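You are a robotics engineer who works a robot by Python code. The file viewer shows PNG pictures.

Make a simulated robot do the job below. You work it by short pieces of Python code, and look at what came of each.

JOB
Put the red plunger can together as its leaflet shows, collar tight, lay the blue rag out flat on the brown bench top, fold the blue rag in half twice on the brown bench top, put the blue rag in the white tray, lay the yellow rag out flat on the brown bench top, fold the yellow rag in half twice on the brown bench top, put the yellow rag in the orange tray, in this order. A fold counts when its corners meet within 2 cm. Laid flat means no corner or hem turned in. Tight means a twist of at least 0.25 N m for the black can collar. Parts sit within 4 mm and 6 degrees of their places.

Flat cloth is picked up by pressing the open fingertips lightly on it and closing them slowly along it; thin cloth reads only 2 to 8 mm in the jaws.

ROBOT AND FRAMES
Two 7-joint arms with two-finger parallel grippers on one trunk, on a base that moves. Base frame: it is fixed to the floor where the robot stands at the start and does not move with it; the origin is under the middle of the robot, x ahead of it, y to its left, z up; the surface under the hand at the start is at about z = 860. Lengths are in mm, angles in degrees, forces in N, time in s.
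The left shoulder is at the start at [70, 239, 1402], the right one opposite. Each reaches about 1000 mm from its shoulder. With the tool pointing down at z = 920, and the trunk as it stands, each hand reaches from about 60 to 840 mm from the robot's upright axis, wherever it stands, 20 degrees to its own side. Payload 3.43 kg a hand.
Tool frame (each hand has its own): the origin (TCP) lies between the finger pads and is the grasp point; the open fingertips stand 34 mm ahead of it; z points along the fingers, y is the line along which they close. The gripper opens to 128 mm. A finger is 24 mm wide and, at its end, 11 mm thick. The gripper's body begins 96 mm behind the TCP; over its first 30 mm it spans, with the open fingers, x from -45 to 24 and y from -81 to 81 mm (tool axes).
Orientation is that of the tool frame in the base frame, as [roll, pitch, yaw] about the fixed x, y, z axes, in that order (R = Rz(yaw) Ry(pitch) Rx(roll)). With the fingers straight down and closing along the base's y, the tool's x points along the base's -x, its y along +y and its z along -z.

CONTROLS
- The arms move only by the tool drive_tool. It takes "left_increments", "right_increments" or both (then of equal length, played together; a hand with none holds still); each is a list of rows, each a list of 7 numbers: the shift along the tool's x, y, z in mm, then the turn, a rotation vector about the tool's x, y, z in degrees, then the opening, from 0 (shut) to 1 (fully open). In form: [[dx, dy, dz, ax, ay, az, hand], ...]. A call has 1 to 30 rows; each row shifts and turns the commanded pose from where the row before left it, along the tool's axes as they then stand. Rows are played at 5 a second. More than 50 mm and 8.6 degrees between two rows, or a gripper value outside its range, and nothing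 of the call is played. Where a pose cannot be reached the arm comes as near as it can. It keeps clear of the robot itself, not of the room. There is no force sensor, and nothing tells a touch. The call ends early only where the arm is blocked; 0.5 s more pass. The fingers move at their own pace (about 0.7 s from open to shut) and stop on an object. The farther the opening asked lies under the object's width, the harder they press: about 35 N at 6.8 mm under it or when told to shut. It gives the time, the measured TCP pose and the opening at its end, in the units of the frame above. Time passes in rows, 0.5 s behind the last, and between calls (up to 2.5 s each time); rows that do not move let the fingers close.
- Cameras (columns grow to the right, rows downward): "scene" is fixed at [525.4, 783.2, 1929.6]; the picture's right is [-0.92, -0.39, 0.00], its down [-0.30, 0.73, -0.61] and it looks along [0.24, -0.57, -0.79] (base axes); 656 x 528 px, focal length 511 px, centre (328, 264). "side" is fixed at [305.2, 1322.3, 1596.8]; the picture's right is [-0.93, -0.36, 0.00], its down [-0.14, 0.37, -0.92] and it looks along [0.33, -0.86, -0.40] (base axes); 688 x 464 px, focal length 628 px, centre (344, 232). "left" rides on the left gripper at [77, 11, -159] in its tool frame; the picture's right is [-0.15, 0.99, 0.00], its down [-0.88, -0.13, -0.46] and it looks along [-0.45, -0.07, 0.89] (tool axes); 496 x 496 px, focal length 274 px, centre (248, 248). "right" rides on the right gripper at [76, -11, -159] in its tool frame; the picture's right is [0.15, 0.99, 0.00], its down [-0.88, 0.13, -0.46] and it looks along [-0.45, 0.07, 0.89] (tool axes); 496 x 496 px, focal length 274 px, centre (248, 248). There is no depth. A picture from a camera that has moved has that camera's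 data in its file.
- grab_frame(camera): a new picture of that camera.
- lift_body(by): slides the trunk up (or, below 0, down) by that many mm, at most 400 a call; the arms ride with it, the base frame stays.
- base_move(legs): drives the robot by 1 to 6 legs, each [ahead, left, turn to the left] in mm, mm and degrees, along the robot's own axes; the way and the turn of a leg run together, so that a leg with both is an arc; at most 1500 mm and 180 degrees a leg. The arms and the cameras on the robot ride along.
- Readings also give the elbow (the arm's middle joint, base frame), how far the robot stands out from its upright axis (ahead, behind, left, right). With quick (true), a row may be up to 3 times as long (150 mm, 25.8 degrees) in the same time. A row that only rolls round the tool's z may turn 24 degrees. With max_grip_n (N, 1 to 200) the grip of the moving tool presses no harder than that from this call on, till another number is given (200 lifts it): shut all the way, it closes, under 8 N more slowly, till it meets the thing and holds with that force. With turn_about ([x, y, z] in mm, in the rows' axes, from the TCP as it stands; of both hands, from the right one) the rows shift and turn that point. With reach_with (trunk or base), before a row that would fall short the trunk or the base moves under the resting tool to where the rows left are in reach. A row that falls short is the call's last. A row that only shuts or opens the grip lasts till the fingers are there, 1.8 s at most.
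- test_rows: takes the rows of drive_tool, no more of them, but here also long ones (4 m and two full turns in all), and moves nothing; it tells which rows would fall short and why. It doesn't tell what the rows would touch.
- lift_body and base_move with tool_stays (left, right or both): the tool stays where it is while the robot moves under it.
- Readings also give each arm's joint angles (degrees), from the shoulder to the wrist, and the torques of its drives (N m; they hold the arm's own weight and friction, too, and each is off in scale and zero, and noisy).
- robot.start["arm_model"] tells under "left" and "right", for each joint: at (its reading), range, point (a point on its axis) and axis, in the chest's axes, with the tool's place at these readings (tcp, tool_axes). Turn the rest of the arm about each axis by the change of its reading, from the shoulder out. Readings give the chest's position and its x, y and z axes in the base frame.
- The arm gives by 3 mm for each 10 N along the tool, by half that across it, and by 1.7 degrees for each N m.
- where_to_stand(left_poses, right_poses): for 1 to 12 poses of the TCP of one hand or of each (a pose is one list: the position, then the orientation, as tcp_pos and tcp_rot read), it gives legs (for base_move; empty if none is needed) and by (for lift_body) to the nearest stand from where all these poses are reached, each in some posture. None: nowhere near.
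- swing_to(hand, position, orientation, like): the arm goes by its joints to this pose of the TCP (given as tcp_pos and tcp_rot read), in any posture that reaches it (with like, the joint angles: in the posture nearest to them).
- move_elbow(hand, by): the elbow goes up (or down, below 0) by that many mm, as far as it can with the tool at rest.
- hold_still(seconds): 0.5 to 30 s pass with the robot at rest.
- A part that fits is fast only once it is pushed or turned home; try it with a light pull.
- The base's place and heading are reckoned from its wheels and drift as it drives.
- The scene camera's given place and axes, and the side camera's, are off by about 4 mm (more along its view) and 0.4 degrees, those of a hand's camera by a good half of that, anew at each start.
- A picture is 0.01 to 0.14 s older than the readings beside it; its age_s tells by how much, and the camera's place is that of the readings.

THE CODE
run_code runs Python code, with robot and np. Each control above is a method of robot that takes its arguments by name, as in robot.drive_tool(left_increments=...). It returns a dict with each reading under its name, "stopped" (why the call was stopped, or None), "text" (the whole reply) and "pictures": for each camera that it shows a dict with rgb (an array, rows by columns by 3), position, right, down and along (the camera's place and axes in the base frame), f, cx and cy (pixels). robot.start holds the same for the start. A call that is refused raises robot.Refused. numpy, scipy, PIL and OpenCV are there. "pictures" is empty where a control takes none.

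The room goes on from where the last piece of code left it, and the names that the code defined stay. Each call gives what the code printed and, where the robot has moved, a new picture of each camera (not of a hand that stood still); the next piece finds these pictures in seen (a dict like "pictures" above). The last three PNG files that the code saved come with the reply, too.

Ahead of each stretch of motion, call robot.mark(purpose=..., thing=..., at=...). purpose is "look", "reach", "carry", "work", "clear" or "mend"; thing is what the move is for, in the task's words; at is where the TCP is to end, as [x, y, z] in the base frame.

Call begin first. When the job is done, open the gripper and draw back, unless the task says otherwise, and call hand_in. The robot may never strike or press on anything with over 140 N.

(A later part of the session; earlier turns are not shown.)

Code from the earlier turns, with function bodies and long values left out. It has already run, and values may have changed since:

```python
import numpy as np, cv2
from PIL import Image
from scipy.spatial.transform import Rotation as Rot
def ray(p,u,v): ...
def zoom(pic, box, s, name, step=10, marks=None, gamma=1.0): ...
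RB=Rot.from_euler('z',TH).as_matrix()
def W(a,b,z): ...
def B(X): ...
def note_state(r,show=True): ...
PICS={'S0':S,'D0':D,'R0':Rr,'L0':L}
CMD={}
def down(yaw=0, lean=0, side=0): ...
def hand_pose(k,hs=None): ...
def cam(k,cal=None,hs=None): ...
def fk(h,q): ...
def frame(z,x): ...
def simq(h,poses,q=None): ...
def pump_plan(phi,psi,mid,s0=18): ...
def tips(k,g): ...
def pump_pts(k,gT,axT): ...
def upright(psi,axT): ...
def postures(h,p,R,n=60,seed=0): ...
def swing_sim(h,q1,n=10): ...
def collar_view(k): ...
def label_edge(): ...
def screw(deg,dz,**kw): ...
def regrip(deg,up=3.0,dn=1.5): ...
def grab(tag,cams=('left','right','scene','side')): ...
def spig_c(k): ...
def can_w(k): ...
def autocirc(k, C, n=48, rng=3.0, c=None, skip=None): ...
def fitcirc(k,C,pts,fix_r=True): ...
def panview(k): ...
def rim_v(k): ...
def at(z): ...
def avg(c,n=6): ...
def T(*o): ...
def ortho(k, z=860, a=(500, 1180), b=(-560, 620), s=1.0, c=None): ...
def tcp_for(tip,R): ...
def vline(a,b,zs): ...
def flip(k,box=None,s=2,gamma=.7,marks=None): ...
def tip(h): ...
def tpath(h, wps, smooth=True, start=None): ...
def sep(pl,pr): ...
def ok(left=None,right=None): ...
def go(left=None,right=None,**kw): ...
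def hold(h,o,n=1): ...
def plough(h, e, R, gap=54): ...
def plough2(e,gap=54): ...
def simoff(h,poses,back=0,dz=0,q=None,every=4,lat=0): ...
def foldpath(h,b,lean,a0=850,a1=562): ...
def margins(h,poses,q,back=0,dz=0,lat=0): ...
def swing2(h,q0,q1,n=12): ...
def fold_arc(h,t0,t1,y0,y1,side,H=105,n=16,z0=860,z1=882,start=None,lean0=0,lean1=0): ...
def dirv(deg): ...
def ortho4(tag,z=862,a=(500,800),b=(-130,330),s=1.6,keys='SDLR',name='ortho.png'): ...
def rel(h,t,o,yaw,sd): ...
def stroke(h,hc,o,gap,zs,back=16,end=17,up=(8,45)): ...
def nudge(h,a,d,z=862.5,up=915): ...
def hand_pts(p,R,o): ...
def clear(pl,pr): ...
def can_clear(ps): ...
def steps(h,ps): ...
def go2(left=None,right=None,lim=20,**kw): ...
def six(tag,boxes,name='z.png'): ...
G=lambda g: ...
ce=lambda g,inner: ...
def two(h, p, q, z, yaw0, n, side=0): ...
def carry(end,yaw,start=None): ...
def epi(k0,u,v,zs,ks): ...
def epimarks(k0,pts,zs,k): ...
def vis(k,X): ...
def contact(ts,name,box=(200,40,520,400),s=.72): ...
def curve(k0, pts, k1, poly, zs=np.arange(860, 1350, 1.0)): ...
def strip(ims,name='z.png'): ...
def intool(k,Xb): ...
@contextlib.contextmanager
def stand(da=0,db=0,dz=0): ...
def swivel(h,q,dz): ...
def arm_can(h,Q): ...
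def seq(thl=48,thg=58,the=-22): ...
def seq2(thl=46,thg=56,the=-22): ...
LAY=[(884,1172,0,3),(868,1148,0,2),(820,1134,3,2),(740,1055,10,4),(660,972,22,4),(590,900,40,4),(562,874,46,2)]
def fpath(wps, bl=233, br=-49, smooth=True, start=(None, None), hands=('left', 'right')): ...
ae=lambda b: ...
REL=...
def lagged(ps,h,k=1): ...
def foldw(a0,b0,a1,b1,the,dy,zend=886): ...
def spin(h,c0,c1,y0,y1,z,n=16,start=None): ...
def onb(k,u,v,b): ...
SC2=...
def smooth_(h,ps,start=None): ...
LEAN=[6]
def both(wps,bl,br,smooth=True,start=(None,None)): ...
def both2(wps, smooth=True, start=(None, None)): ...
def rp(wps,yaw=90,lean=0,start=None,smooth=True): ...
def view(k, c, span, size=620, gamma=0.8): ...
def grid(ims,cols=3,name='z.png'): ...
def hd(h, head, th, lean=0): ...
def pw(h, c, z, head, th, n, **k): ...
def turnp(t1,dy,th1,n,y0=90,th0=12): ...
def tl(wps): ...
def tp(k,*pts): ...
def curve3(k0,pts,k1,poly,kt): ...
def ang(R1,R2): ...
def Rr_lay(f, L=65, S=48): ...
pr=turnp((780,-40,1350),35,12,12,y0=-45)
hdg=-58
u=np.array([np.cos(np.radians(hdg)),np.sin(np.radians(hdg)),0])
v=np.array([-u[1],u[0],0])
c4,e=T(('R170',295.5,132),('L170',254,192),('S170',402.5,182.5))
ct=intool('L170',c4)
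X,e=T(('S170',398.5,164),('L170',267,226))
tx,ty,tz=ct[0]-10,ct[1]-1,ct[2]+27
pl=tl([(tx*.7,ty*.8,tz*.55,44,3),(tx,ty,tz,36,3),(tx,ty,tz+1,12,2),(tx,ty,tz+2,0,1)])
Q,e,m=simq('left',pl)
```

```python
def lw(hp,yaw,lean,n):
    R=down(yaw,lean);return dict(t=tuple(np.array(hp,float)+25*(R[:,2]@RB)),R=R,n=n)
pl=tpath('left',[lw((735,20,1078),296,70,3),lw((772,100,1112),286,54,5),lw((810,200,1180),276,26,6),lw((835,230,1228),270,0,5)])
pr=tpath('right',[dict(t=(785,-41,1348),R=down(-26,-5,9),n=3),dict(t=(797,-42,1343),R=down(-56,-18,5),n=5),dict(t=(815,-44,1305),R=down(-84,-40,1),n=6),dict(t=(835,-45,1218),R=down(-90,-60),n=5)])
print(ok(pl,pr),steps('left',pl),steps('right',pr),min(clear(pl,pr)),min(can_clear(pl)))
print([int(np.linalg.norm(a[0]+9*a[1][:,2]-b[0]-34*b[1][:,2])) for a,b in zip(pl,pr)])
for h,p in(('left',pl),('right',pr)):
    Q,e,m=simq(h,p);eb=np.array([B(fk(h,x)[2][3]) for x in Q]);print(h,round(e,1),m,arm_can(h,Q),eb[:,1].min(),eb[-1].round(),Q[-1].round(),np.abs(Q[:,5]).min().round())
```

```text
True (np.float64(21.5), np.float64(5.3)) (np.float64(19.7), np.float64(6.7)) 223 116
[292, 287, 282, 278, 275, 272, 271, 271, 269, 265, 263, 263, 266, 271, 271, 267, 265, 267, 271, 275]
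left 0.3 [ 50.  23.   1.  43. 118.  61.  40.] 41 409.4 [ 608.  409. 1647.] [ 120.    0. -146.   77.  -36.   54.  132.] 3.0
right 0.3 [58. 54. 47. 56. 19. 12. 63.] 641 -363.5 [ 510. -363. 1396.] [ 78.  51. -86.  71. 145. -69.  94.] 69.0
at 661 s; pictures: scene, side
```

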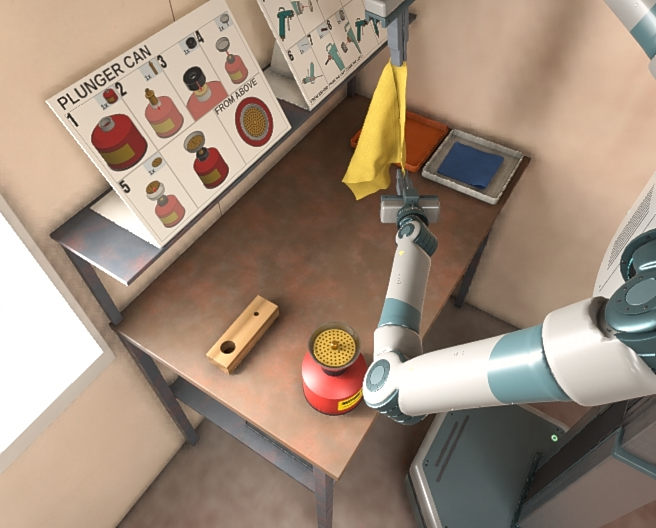

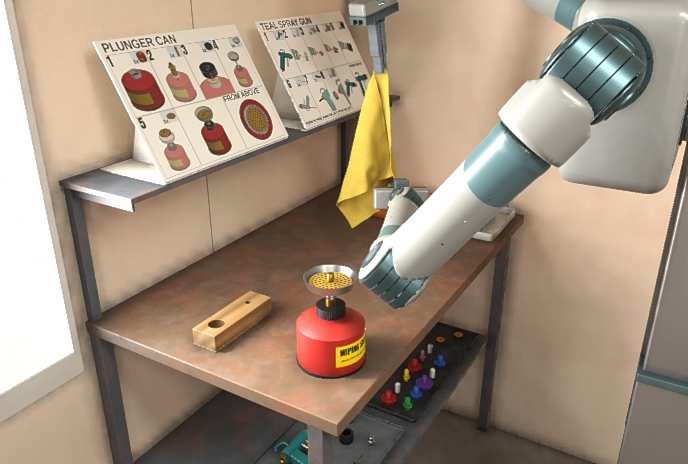

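```python
for ys,ls in[((302,298,285,270),(62,40,18,0)),((305,305,290,270),(62,38,16,0)),((302,295,280,270),(58,34,14,0))]:
    pl=tpath('left',[lw(hp,y,l,n) for hp,y,l,n in zip([(735,12,1080),(772,95,1112),(810,200,1180),(835,230,1228)],ys,ls,(3,5,6,5))])
    Q,e,m=simq('left',pl);eb=np.array([B(fk('left',x)[2][3]) for x in Q]);print(ys,ls,round(e,1),m,'can',arm_can('left',Q),eb[-1].round(),Q[-1].round(),np.abs(Q[:,5]).min().round(),np.abs(np.diff(Q,axis=0)).max().round(),steps('left',pl))
    LEAN[0]=0
    l2,_=both(LAY,233,-49,start=(pl[-1],None));l3,_=fpath(REL+[('u',571,858,100,48,3),('u',527,858,48,48,5),('l',515,823,57,54,3),('l',514,872,30,54,3)],start=(l2[-1],None))
    Q,e,m=simq('left',l2+l3,Q[-1]);print('    lay',round(e,1),m,'can',arm_can('left',Q))
```

```text
(302, 298, 285, 270) (62, 40, 18, 0) 0.2 [ 67.  37.  38.  39.  58.  38. 122.] can 43 [ 640.  498. 1538.] [ 103.   14. -109.   77.  106.  -77.  -31.] 23.0 10.0 (np.float64(22.0), np.float64(6.0))
    lay 0.4 [ 68.  26.   3.  22.  58.   1. 118.] can 62
(305, 305, 290, 270) (62, 38, 16, 0) 0.2 [ 73.  37.  48.  38.  66.  30. 122.] can 43 [ 644.  508. 1499.] [ 97.  15. -99.  77.  98. -85. -29.] 23.0 8.0 (np.float64(22.1), np.float64(6.1))
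    lay 0.3 [ 74.  30.   8.  22.  66.   1. 125.] can 60
(302, 295, 280, 270) (58, 34, 14, 0) 0.2 [ 67.  37.  37.  40.  57.  38. 122.] can 44 [ 639.  498. 1539.] [ 103.   14. -110.   77.  107.  -77.  -31.] 24.0 11.0 (np.float64(22.0), np.float64(7.3))
    lay 0.5 [ 68.  26.   3.  22.  58.   1. 118.] can 62
at 661 s; pictures: none, as the robot has not moved
```

```python
pl=tpath('left',[lw(hp,y,l,n) for hp,y,l,n in zip([(735,12,1080),(772,95,1112),(810,200,1180),(835,230,1228)],(305,305,290,270),(62,38,16,0),(3,5,6,5))])
print([int(np.linalg.norm(a[0]+9*a[1][:,2]-b[0]-34*b[1][:,2])) for a,b in zip(pl,pr)])
robot.mark(purpose='work',thing='yellow rag, spread open',at=[float(x) for x in W(835,92,1237)])
r=go2(pl,pr)
note_state(robot.hold_still(seconds=2.5),False)
grab(172)
grid([view(k,(835,90,1070),520,size=660) for k in('S172','D172')],cols=2)
```

```text
[292, 285, 280, 275, 271, 269, 268, 268, 266, 262, 261, 261, 265, 270, 271, 267, 265, 267, 271, 275]
clear 184 can 149 [(np.float64(22.1), np.float64(6.1)), (np.float64(19.7), np.float64(6.7))]
t 665.6 stopped None
  left [862.0, 88.5, 1238.0] bench [ 835.6  229.6 1238. ] [-179.6, -0.1, 80.9] gap 2.1 q [96.1, 15.5, -97.5, 77.4, 97.1, -85.7, -28.1] elb [ 641.  510. 1500.]
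  right [811.3, -210.1, 1234.3] bench [ 834.9  -73.3 1234.3] [179.9, -59.8, 80.9] gap 1.9 q [78.2, 51.2, -85.6, 72.0, 144.6, -68.8, 94.0] elb [ 506. -361. 1400.]
  err left [ 0.6 -0.4  1. ] [0.1 0.4 0.4] tq [20.77, 0.96, 13.46, -0.83, -0.01, -0.21, -0.24]
  err right [-0.1  1.1 -0.7] [-0.2  -0.05  0.31] tq [26.43, 5.43, 9.44, 1.01, 0.66, 0.34, 0.02]
at 668 s; pictures: scene, right, left, side, z.png
```

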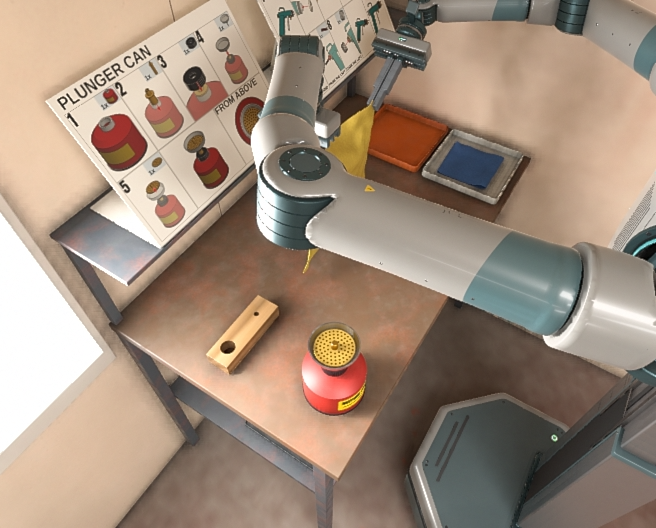

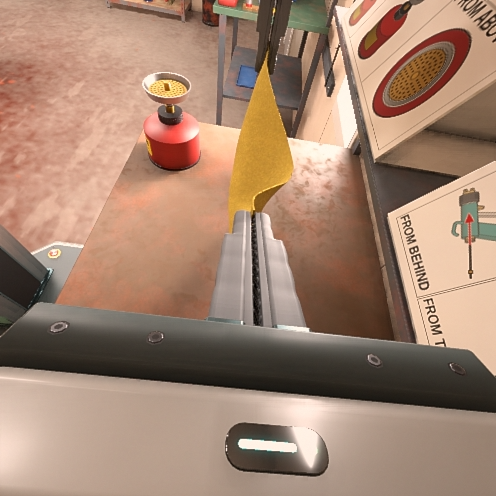

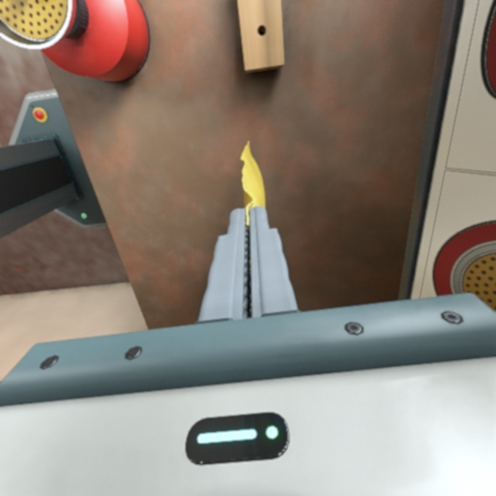

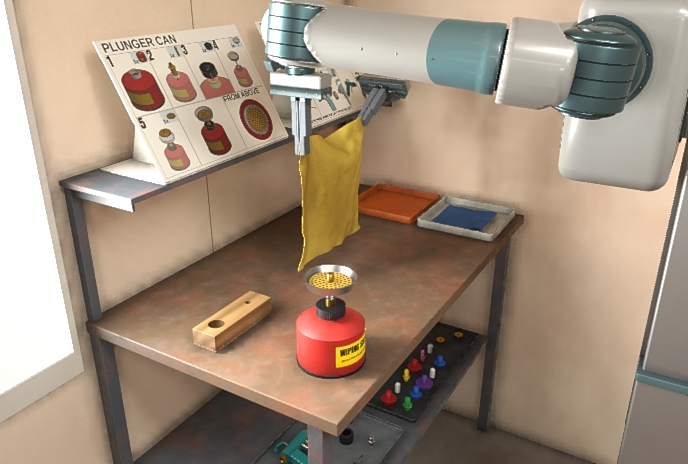

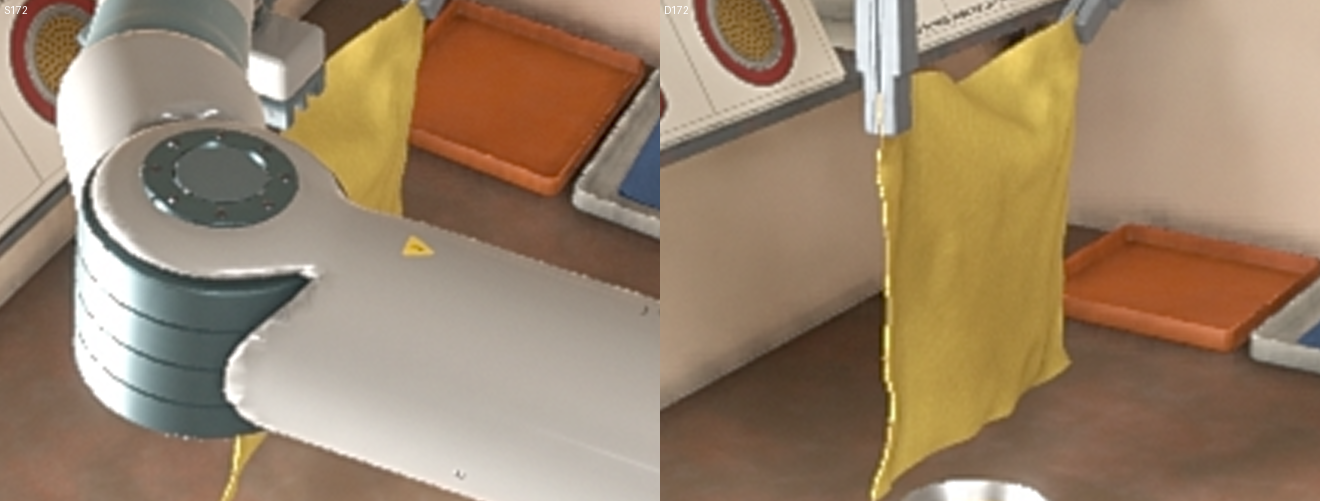

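```python
def ona(k,u,v,a):
    o,d=ray(cam(k),u,v);o=B(o);d=np.array(d)@RB
    return (o+d*(a-o[0])/d[0]).round(1)
strip([zoom(PICS['D172'],(285,105,380,285),5.3,None),zoom(PICS['R172'],(215,40,310,240),4.7,None),zoom(PICS['L172'],(220,130,285,240),8,None)])
print('LL',T(('D172',298,272),('L172',248.5,141),('S172',303,274)))
print('LR',[ona('D172',360,228,a) for a in(825,835,845)])
print('sag',T(('D172',323,153),('R172',292,178)))
print('tips',B(tip('left')),B(tip('right')))
```

```text
LL (array([837.3, 259.2, 922.4]), [0.3, 0.5, 0.7])
LR [array([825. , -26.1, 933. ]), array([835. , -44.8, 923.9]), array([845. , -63.5, 914.9])]
sag (array([ 879.7,   75.6, 1162.2]), [2.2, 2.2])
tips [ 835.  230. 1203.] [ 835.  -45. 1218.]
at 668 s; pictures: z.png
```

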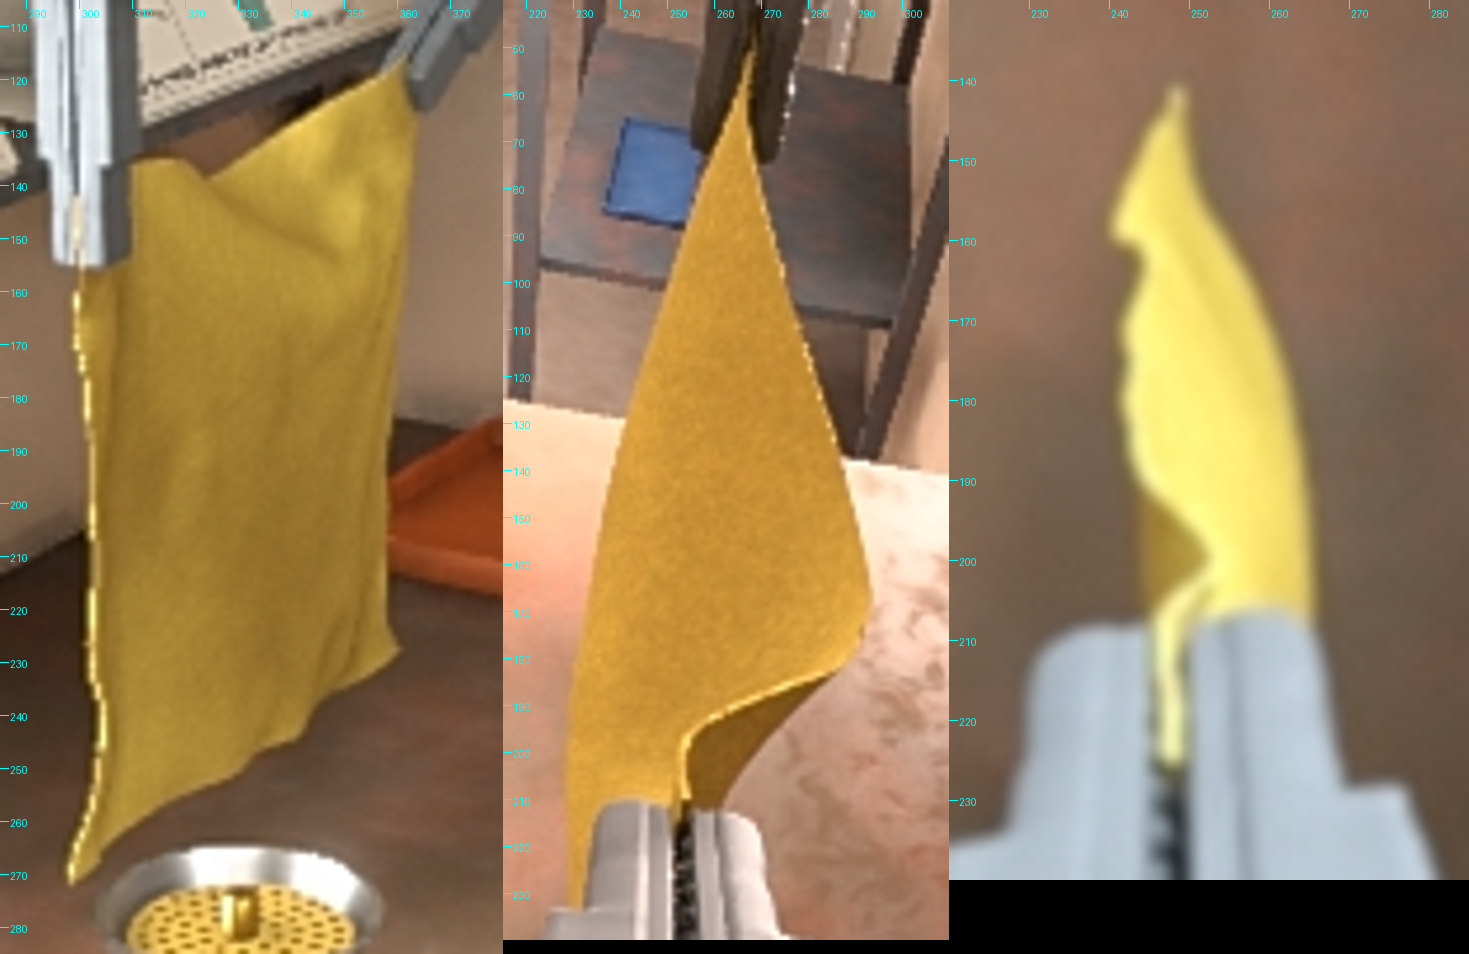

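```python
import inspect, time
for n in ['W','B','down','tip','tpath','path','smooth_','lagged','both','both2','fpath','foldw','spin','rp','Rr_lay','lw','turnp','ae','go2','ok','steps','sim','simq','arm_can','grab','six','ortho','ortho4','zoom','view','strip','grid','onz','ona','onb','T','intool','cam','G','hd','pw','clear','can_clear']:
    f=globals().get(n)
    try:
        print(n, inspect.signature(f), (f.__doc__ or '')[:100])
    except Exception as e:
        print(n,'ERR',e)
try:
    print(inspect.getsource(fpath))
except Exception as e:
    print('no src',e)
print(LAY,REL,SC2)
print(tip('left'),tip('right'))
```

```text
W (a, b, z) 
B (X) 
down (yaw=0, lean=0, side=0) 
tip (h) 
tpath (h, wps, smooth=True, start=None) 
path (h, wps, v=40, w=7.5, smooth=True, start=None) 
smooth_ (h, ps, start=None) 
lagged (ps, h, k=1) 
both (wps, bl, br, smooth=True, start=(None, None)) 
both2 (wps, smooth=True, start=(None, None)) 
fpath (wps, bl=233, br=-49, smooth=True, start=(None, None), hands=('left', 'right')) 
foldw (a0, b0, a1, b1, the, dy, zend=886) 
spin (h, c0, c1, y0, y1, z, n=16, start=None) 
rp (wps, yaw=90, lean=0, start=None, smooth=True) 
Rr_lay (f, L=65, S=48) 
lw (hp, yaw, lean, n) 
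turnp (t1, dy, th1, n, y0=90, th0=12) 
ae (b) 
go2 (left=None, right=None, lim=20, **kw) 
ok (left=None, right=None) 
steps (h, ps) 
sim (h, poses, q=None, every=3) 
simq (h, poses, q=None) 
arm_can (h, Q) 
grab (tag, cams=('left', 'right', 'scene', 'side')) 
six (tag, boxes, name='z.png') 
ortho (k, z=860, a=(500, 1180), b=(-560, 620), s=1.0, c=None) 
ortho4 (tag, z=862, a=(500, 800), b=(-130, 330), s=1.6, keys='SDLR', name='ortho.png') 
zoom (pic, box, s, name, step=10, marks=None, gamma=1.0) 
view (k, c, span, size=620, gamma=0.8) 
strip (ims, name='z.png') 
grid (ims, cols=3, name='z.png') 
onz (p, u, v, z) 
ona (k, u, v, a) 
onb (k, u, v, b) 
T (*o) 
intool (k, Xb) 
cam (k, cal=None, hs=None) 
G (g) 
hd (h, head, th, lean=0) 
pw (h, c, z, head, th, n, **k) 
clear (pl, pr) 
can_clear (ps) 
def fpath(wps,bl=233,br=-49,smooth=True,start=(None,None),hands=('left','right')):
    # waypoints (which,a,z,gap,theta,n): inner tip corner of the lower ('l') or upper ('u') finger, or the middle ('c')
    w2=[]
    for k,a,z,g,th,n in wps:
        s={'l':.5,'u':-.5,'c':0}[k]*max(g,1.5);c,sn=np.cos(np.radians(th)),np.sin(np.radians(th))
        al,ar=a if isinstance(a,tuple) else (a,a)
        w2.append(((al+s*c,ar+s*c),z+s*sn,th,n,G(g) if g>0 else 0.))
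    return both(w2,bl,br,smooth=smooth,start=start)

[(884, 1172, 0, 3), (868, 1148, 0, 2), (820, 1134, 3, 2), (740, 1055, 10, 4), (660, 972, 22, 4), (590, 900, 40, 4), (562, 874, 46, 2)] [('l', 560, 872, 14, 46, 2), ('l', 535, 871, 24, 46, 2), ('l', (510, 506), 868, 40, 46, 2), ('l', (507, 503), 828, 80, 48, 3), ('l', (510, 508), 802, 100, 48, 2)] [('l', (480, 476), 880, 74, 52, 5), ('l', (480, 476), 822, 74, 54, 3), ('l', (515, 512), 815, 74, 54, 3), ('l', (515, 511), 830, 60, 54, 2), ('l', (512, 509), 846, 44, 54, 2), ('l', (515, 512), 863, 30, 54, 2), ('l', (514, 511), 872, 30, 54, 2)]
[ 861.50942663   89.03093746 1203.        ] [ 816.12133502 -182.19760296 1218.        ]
at 668 s; pictures: none, as the robot has not moved
```

```python
grab(173)
ims=[Image.fromarray(PICS[k+'173']['rgb']) for k in 'SDLR']
o=Image.new('RGB',(1400,1040))
o.paste(ims[0],(0,0));o.paste(ims[1],(680,0));o.paste(ims[2],(0,535));o.paste(ims[3],(680,535));o.save('all.png')
grid([view('S173',(835,95,1070),480),view('D173',(835,95,1070),480)],2,'z.png')
print(B(tip('left')),B(tip('right')))
```

```text
[ 835.  230. 1203.] [ 835.  -45. 1218.]
at 668 s; pictures: all.png, z.png
```

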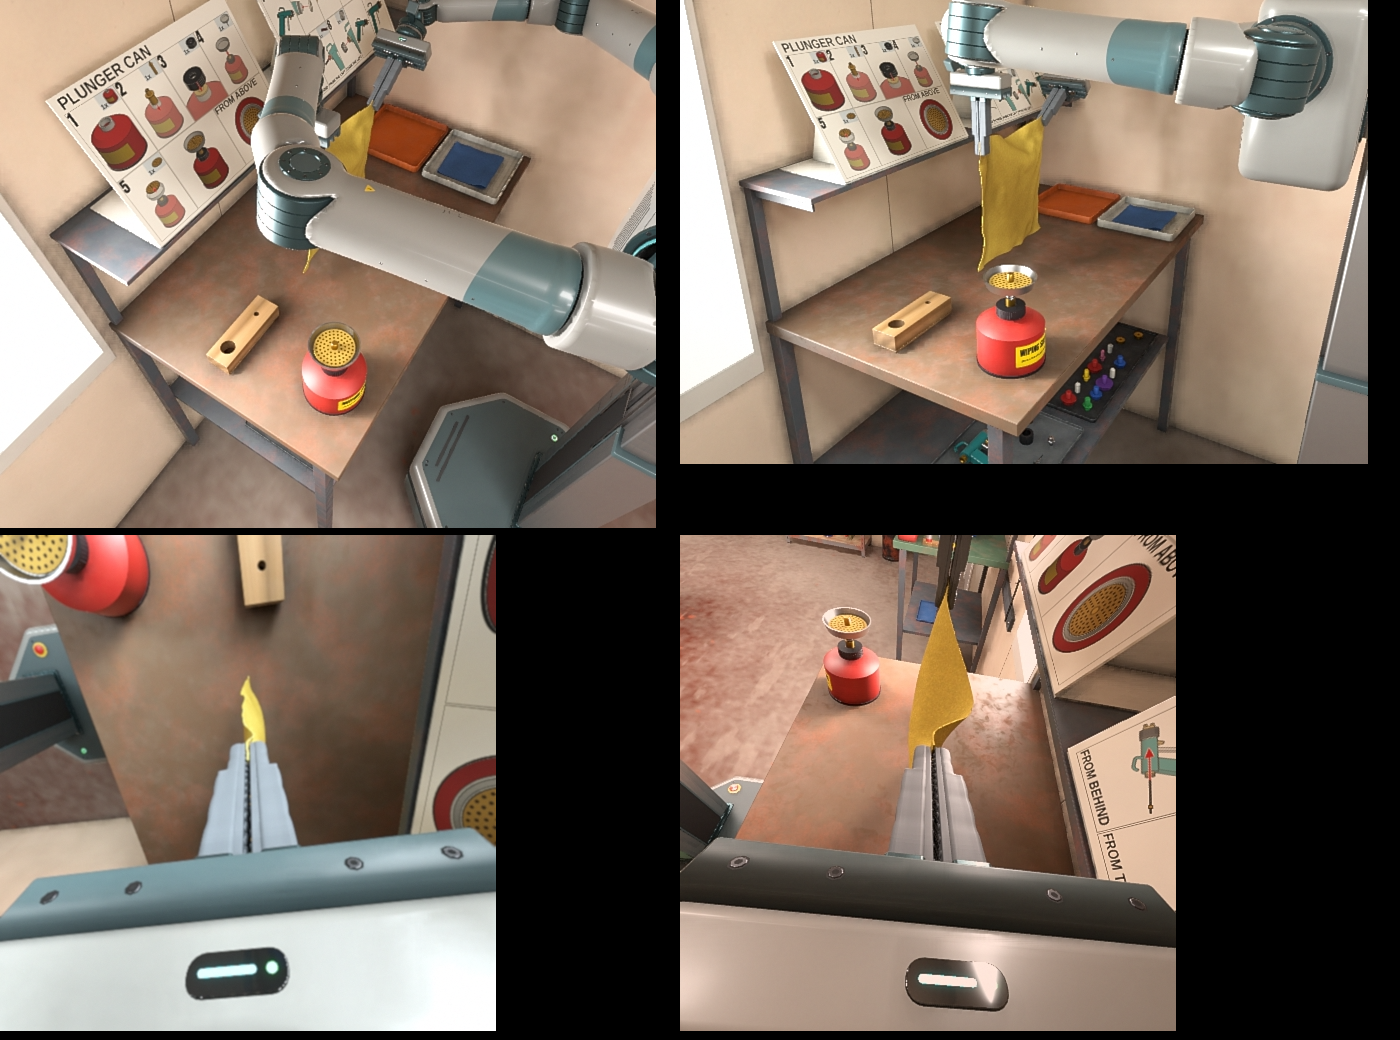

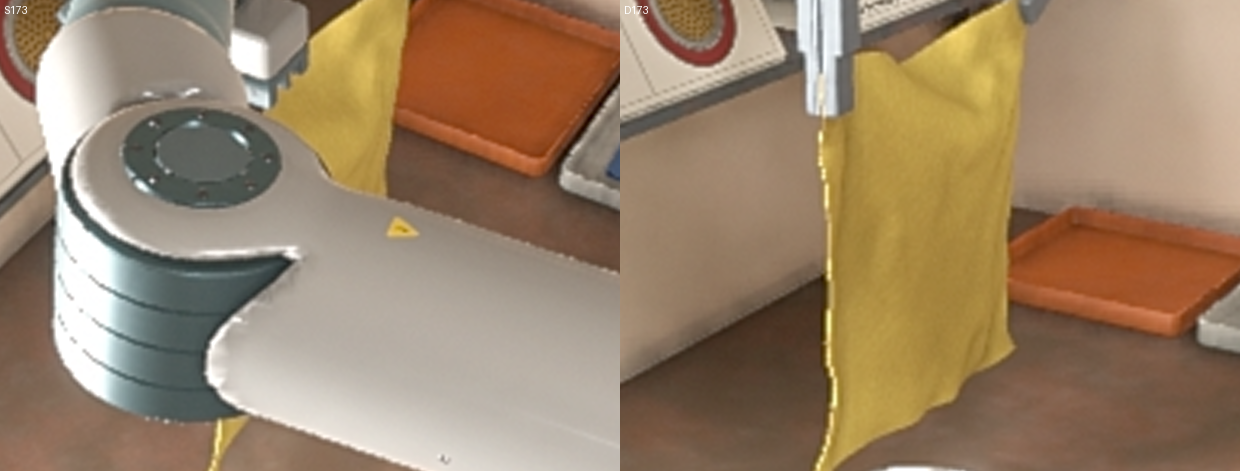

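```python
YL=[(884,1161,0,3),(868,1137,0,2),(820,1123,3,2),(740,1046,10,4),(660,966,22,4),(590,898,40,4),(562,874,46,2)]
YR=[(884,-51,1176,0,3),(868,-52,1152,0,2),(820,-52,1138,.05,2),(738,-52,1060,.2,4),(655,-51,977,.45,4),(582,-50,904,.82,4),(552,-49,874,1,2)]
pl=tpath('left',[dict(t=(a,233,z),R=down(270,0,-th),n=n) for a,z,th,n in YL])
pr=tpath('right',[dict(t=(a,b,z),R=Rr_lay(f,60,48),n=n) for a,b,z,f,n in YR])
print(steps('left',pl),steps('right',pr),len(pl),len(pr))
Q,e,m=simq('left',pl);print('L',e,m,arm_can('left',Q),Q[-1].round())
Q,e,m=simq('right',pr);print('R',e,m,Q[-1].round(),min(B(fk('right',q)[2][3])[1] for q in Q))
print(clear(pl,pr),can_clear(pl))
for p,R,o in pr[::3]+[pr[-1]]:
    P=hand_pts(p,R,o)@RB
    print(B(p+34*R[:,2]),'z',(R[:,2]@RB).round(2),'x',(R[:,0]@RB).round(2),'minz',P[:,2].min().round(),'minb',P[:,1].min().round(),'maxa',P[:,0].max().round())
print(ok(pl,pr))
```

```text
(np.float64(29.9), np.float64(4.5)) (np.float64(29.0), np.float64(8.4)) 22 22
L 0.18985698863236553 [ 75.  33.  13.  23.  68.  12. 129.] 79 [  55.   10. -134.  116.   -0. -103.   43.]
R 0.251395834424381 [92. 65. 61. 47. 18. 40. 79.] [ 33.  62. -81.  97. 120. -35.  -6.] -415.0
[248, 251, 254, 255, 256, 256, 255, 255, 254, 253, 253, 252, 251, 250, 250, 249, 248, 248, 247, 247, 248, 248] [268, 270, 273, 270, 260, 246, 228, 210, 193, 179, 168, 158, 139, 118, 104, 94, 89, 88, 100, 118, 136, 140]
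[ 843.2  -46.  1211. ] z [-0.    0.87 -0.5 ] x [-0.    0.5   0.87] minz 1201.0 minb -355.0 maxa 924.0
[ 880.   -51.3 1170. ] z [-0.    0.87 -0.5 ] x [-0.    0.5   0.87] minz 1160.0 minb -360.0 maxa 961.0
[ 832.   -52.  1141.5] z [-0.01  0.86 -0.51] x [-0.06  0.5   0.86] minz 1130.0 minb -360.0 maxa 917.0
[ 768.8  -52.  1089.2] z [-0.02  0.85 -0.52] x [-0.22  0.51  0.83] minz 1076.0 minb -358.0 maxa 862.0
[ 706.9  -51.6 1028.9] z [-0.04  0.84 -0.55] x [-0.44  0.48  0.76] minz 1013.0 minb -354.0 maxa 807.0
[645.9 -50.9 967.9] z [-0.04  0.81 -0.59] x [-0.7   0.39  0.59] minz 951.0 minb -346.0 maxa 744.0
[591.1 -50.1 913.1] z [-0.03  0.77 -0.64] x [-0.94  0.2   0.29] minz 897.0 minb -336.0 maxa 668.0
[552. -49. 874.] z [ 0.    0.74 -0.67] x [-1. -0. -0.] minz 861.0 minb -328.0 maxa 608.0
[552. -49. 874.] z [ 0.    0.74 -0.67] x [-1. -0. -0.] minz 861.0 minb -328.0 maxa 608.0
True
at 668 s; pictures: scene, side
```

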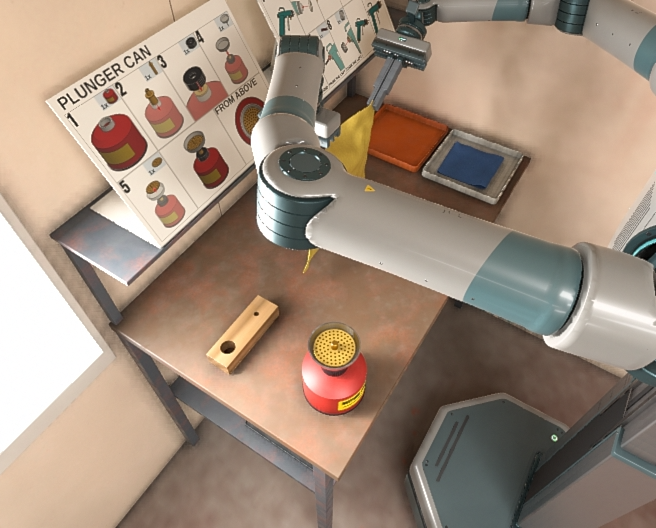

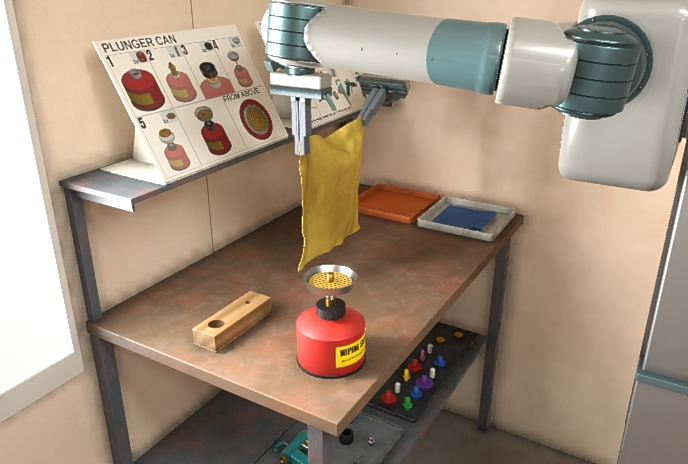

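```python
YL=[(878,1161,0,3),(863,1137,0,2),(816,1123,3,2),(738,1046,10,4),(659,966,22,4),(590,898,40,4),(562,874,46,3)]
YR=[(878,-51,1176,0,3),(863,-52,1152,0,2),(816,-52,1138,.05,2),(736,-52,1060,.21,4),(654,-51,977,.46,4),(582,-50,904,.8,4),(552,-49,874,1,3)]
pl=tpath('left',[dict(t=(a,233,z),R=down(270,0,-th),n=n) for a,z,th,n in YL])
pr=tpath('right',[dict(t=(a,b,z),R=Rr_lay(f,60,48),n=n) for a,b,z,f,n in YR])
robot.mark(purpose='work',thing='yellow rag: lay it out flat on the bench top',at=[float(x) for x in pl[-1][0]])
r=go2(pl,pr)
grab(174)
ortho4(174,862,a=(490,900),b=(-130,330),s=1.6)
```

```text
clear 247 can 89 [(np.float64(29.7), np.float64(4.5)), (np.float64(28.8), np.float64(7.7))]
t 673.6 stopped None
  left [566.5, 140.4, 900.4] bench [535.6 232.  900.4] [134.3, 0.0, 80.9] gap 2.1 q [52.0, 12.4, -129.1, 117.2, -2.7, -104.0, 38.0] elb [ 539.  496. 1181.]
  right [532.2, -165.2, 896.1] bench [552.2 -75.1 896.1] [131.9, -0.2, 170.9] gap 1.9 q [30.5, 62.1, -77.0, 97.7, 118.1, -37.0, -4.2] elb [ 340. -410. 1262.]
  err left [-2.  -1.   2.8] [-0.   0.3  0.4] tq [10.94, 0.64, 7.62, 7.12, -0.56, -0.63, -0.12]
  err right [ 0.2 -0.8 -0.7] [0.1 0.2 0.4] tq [12.72, 19.42, 6.13, 3.8, 0.22, 0.01, -0.08]
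at 674 s; pictures: scene, right, left, side, ortho.png
```

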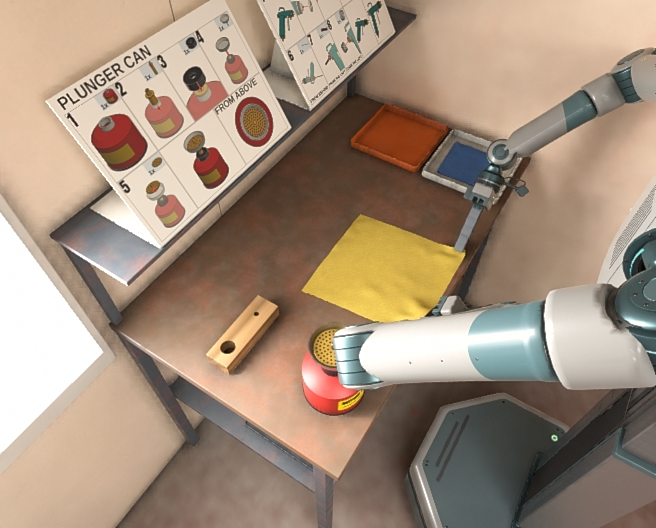

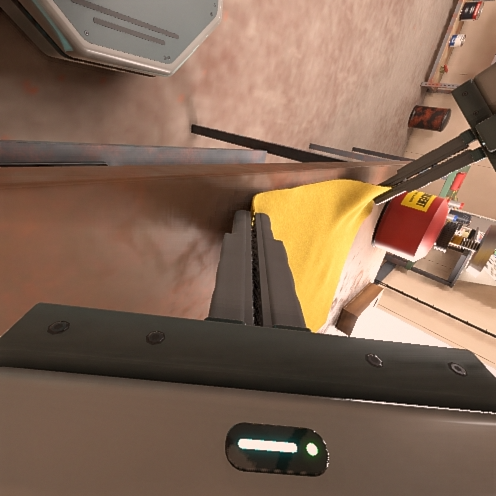

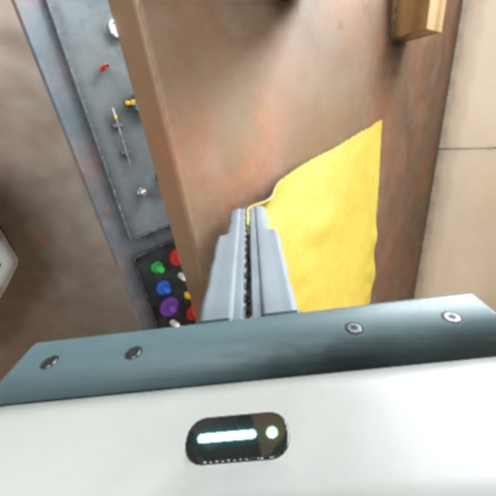

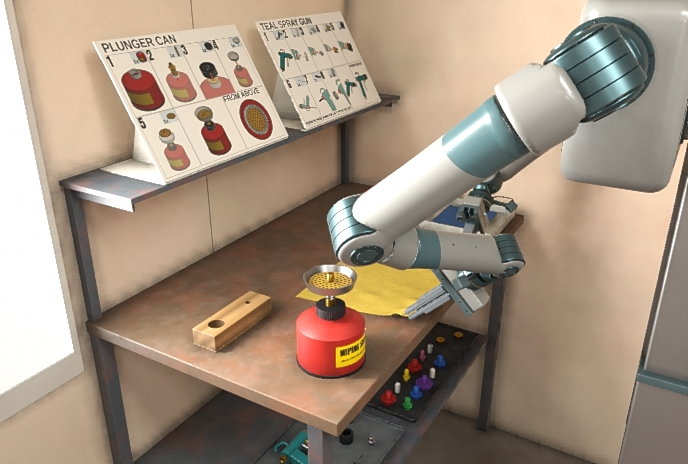

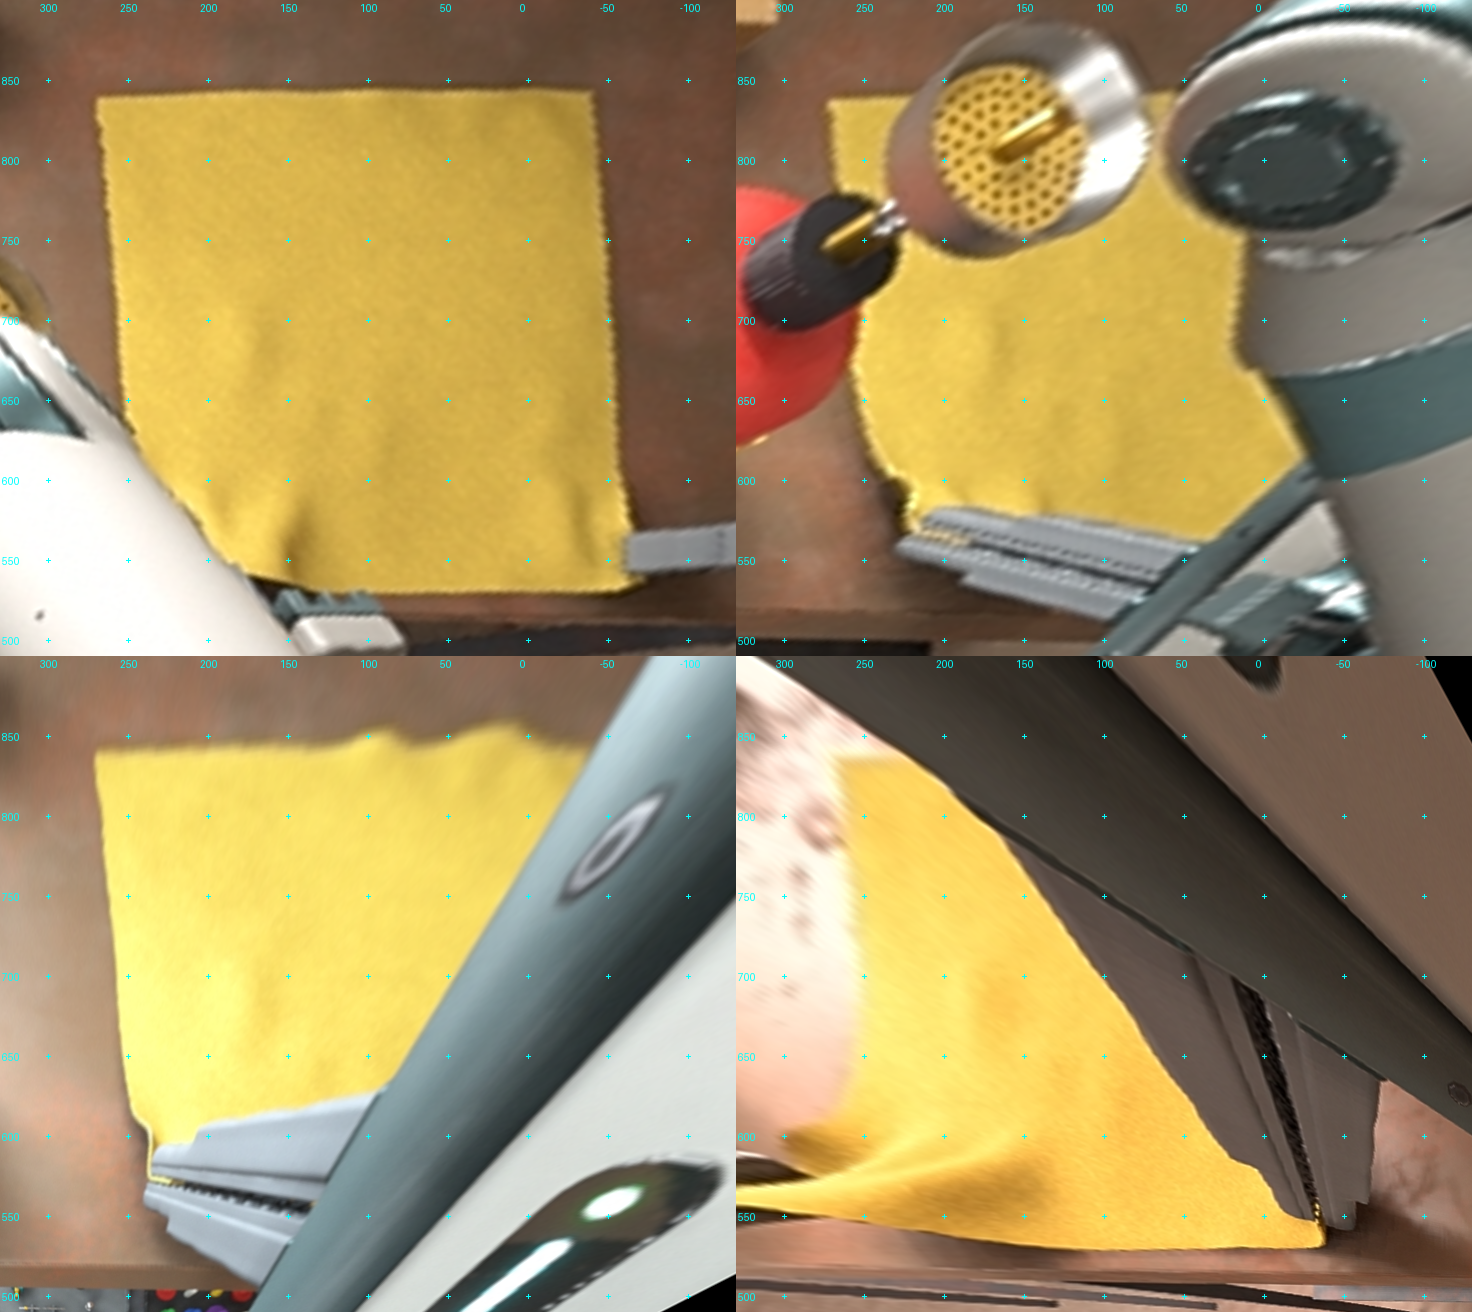

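```python
def bench_clear(ps):
    out=[]
    for q in ps:
        P=hand_pts(*q)@RB
        da=np.maximum(ae(P[:,1])-P[:,0],0);dz=np.maximum(np.maximum(P[:,2]-858.3,826-P[:,2]),0)
        out.append(round(float(np.hypot(da,dz).min()),1))
    return out
def slerp(Ra,Rb,f): return Ra@Rot.from_rotvec(f*Rot.from_matrix(Ra.T@Rb).as_rotvec()).as_matrix()
Ra=down(0,0,-48);Rb=down(90,0,48)
def lowR(a,b,z,g,n): return dict(t=(a,b+g/2*.669,z+g/2*.743),R=Ra,o=G(g),n=n)
def lowF(a,b,z,g,th,n): return dict(t=(a+g/2*np.cos(np.radians(th)),b,z+g/2*np.sin(np.radians(th))),R=down(90,0,th),o=G(g),n=n)
wr=[lowR(552,-51,872,14,2),lowR(552,-76,871,24,2),lowR(551,-92,874,30,2),
    dict(t=(545,-84,915),R=slerp(Ra,Rb,.18),o=G(40),n=3),
    dict(t=(532,-66,935),R=slerp(Ra,Rb,.56),o=G(70),n=6),
    dict(t=(528,-50,905),R=slerp(Ra,Rb,.88),o=G(96),n=5),
    lowF(499,-48,828,100,48,2),lowF(507,-48,802,100,48,2)]
pr=tpath('right',wr)
pl=fpath(REL,233,-48)[0]
print(steps('right',pr),len(pr),len(pl))
print(bench_clear(pr));print(bench_clear(pl))
Q,e,m=simq('right',pr);print('R',e,m,Q[-1].round(),min(B(fk('right',q)[2][3])[1] for q in Q));print(Q[::3].round())
Q,e,m=simq('left',pl);print('L',e,m,arm_can('left',Q),Q[-1].round())
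print(clear(pl,pr))
print(ok(pl,pr))
```

```text
(np.float64(21.8), np.float64(7.9)) 25 12
[0.5, 0.0, 0.0, 0.0, 0.0, 1.0, 6.6, 16.8, 27.7, 35.7, 41.4, 48.1, 55.7, 64.2, 70.7, 66.3, 57.2, 48.5, 40.5, 33.3, 23.0, 19.2, 15.3, 20.5, 18.0]
[1.0, 0.0, 0.0, 0.0, 6.3, 11.0, 14.0, 15.0, 15.9, 16.3, 22.7, 18.0]
R 0.26750060548504295 [ 91.  71.  44.   7.  43.  34. 140.] [  25.   48. -103.  119.  -33.  -78.   18.] -442.3
[[  31.   62.  -77.   98.  118.  -37.   -3.]
 [  30.   63.  -76.   97.  119.  -38.   -5.]
 [  32.   66.  -76.   99.  117.  -39.   -6.]
 [  41.   69.  -85.  114.   83.  -36.   14.]
 [  41.   68.  -86.  127.   48.  -47.   30.]
 [  37.   64.  -88.  136.   21.  -64.   31.]
 [  32.   57.  -94.  136.   -5.  -77.   24.]
 [  26.   51. -102.  127.  -29.  -81.   16.]
 [  25.   48. -103.  119.  -33.  -78.   18.]]
L 0.15904219953425383 [114.  34.  15.  24. 156.   7. 132.] 67 [  48.   11. -132.  111.   -8. -103.   40.]
[244, 239, 243, 254, 264, 271, 271, 263, 256, 246, 236, 228, 222, 214, 201, 191, 184, 173, 167, 167, 171, 169, 168, 168, 168]
True
at 674 s; pictures: scene, side
```

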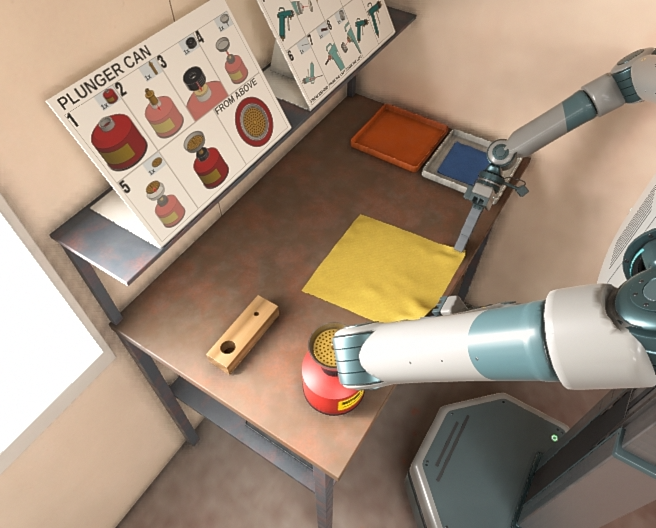

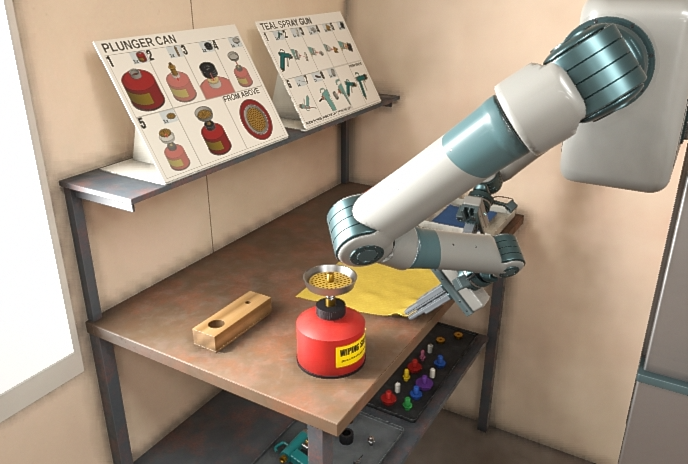

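```python
robot.mark(purpose='clear',thing='yellow rag, laid out flat',at=[float(x) for x in pl[-1][0]])
r=go2(pl,pr)
note_state(robot.hold_still(seconds=1.0),show=False)
grab(175)
ortho4(175,862,a=(490,900),b=(-130,330),s=1.6)
```

```text
clear 167 can 136 [(np.float64(10.8), np.float64(0.7)), (np.float64(21.8), np.float64(7.9))]
t 679.9 stopped None
  left [548.3, 143.1, 864.0] bench [517.2 231.6 864. ] [132.5, -0.1, 80.6] gap 100.0 q [39.8, 16.7, -121.0, 111.6, -15.4, -101.1, 28.0] elb [ 479.  524. 1123.]
  right [501.2, -132.0, 860.9] bench [516.1 -47.5 860.9] [-132.3, 0.1, -99.3] gap 99.7 q [23.1, 48.9, -100.2, 118.9, -33.5, -75.9, 16.4] elb [ 332. -352. 1170.]
  err left [-1.  -1.4  2.1] [0.1 0.5 0.1] tq [9.34, 0.48, 7.03, 7.46, -0.55, -0.57, -0.11]
  err right [ 0.9  0.5 -1. ] [0.1 0.3 0.2] tq [9.26, 13.99, 2.67, 6.94, -0.72, -0.04, -0.03]
at 681 s; pictures: scene, right, left, side, ortho.png
```

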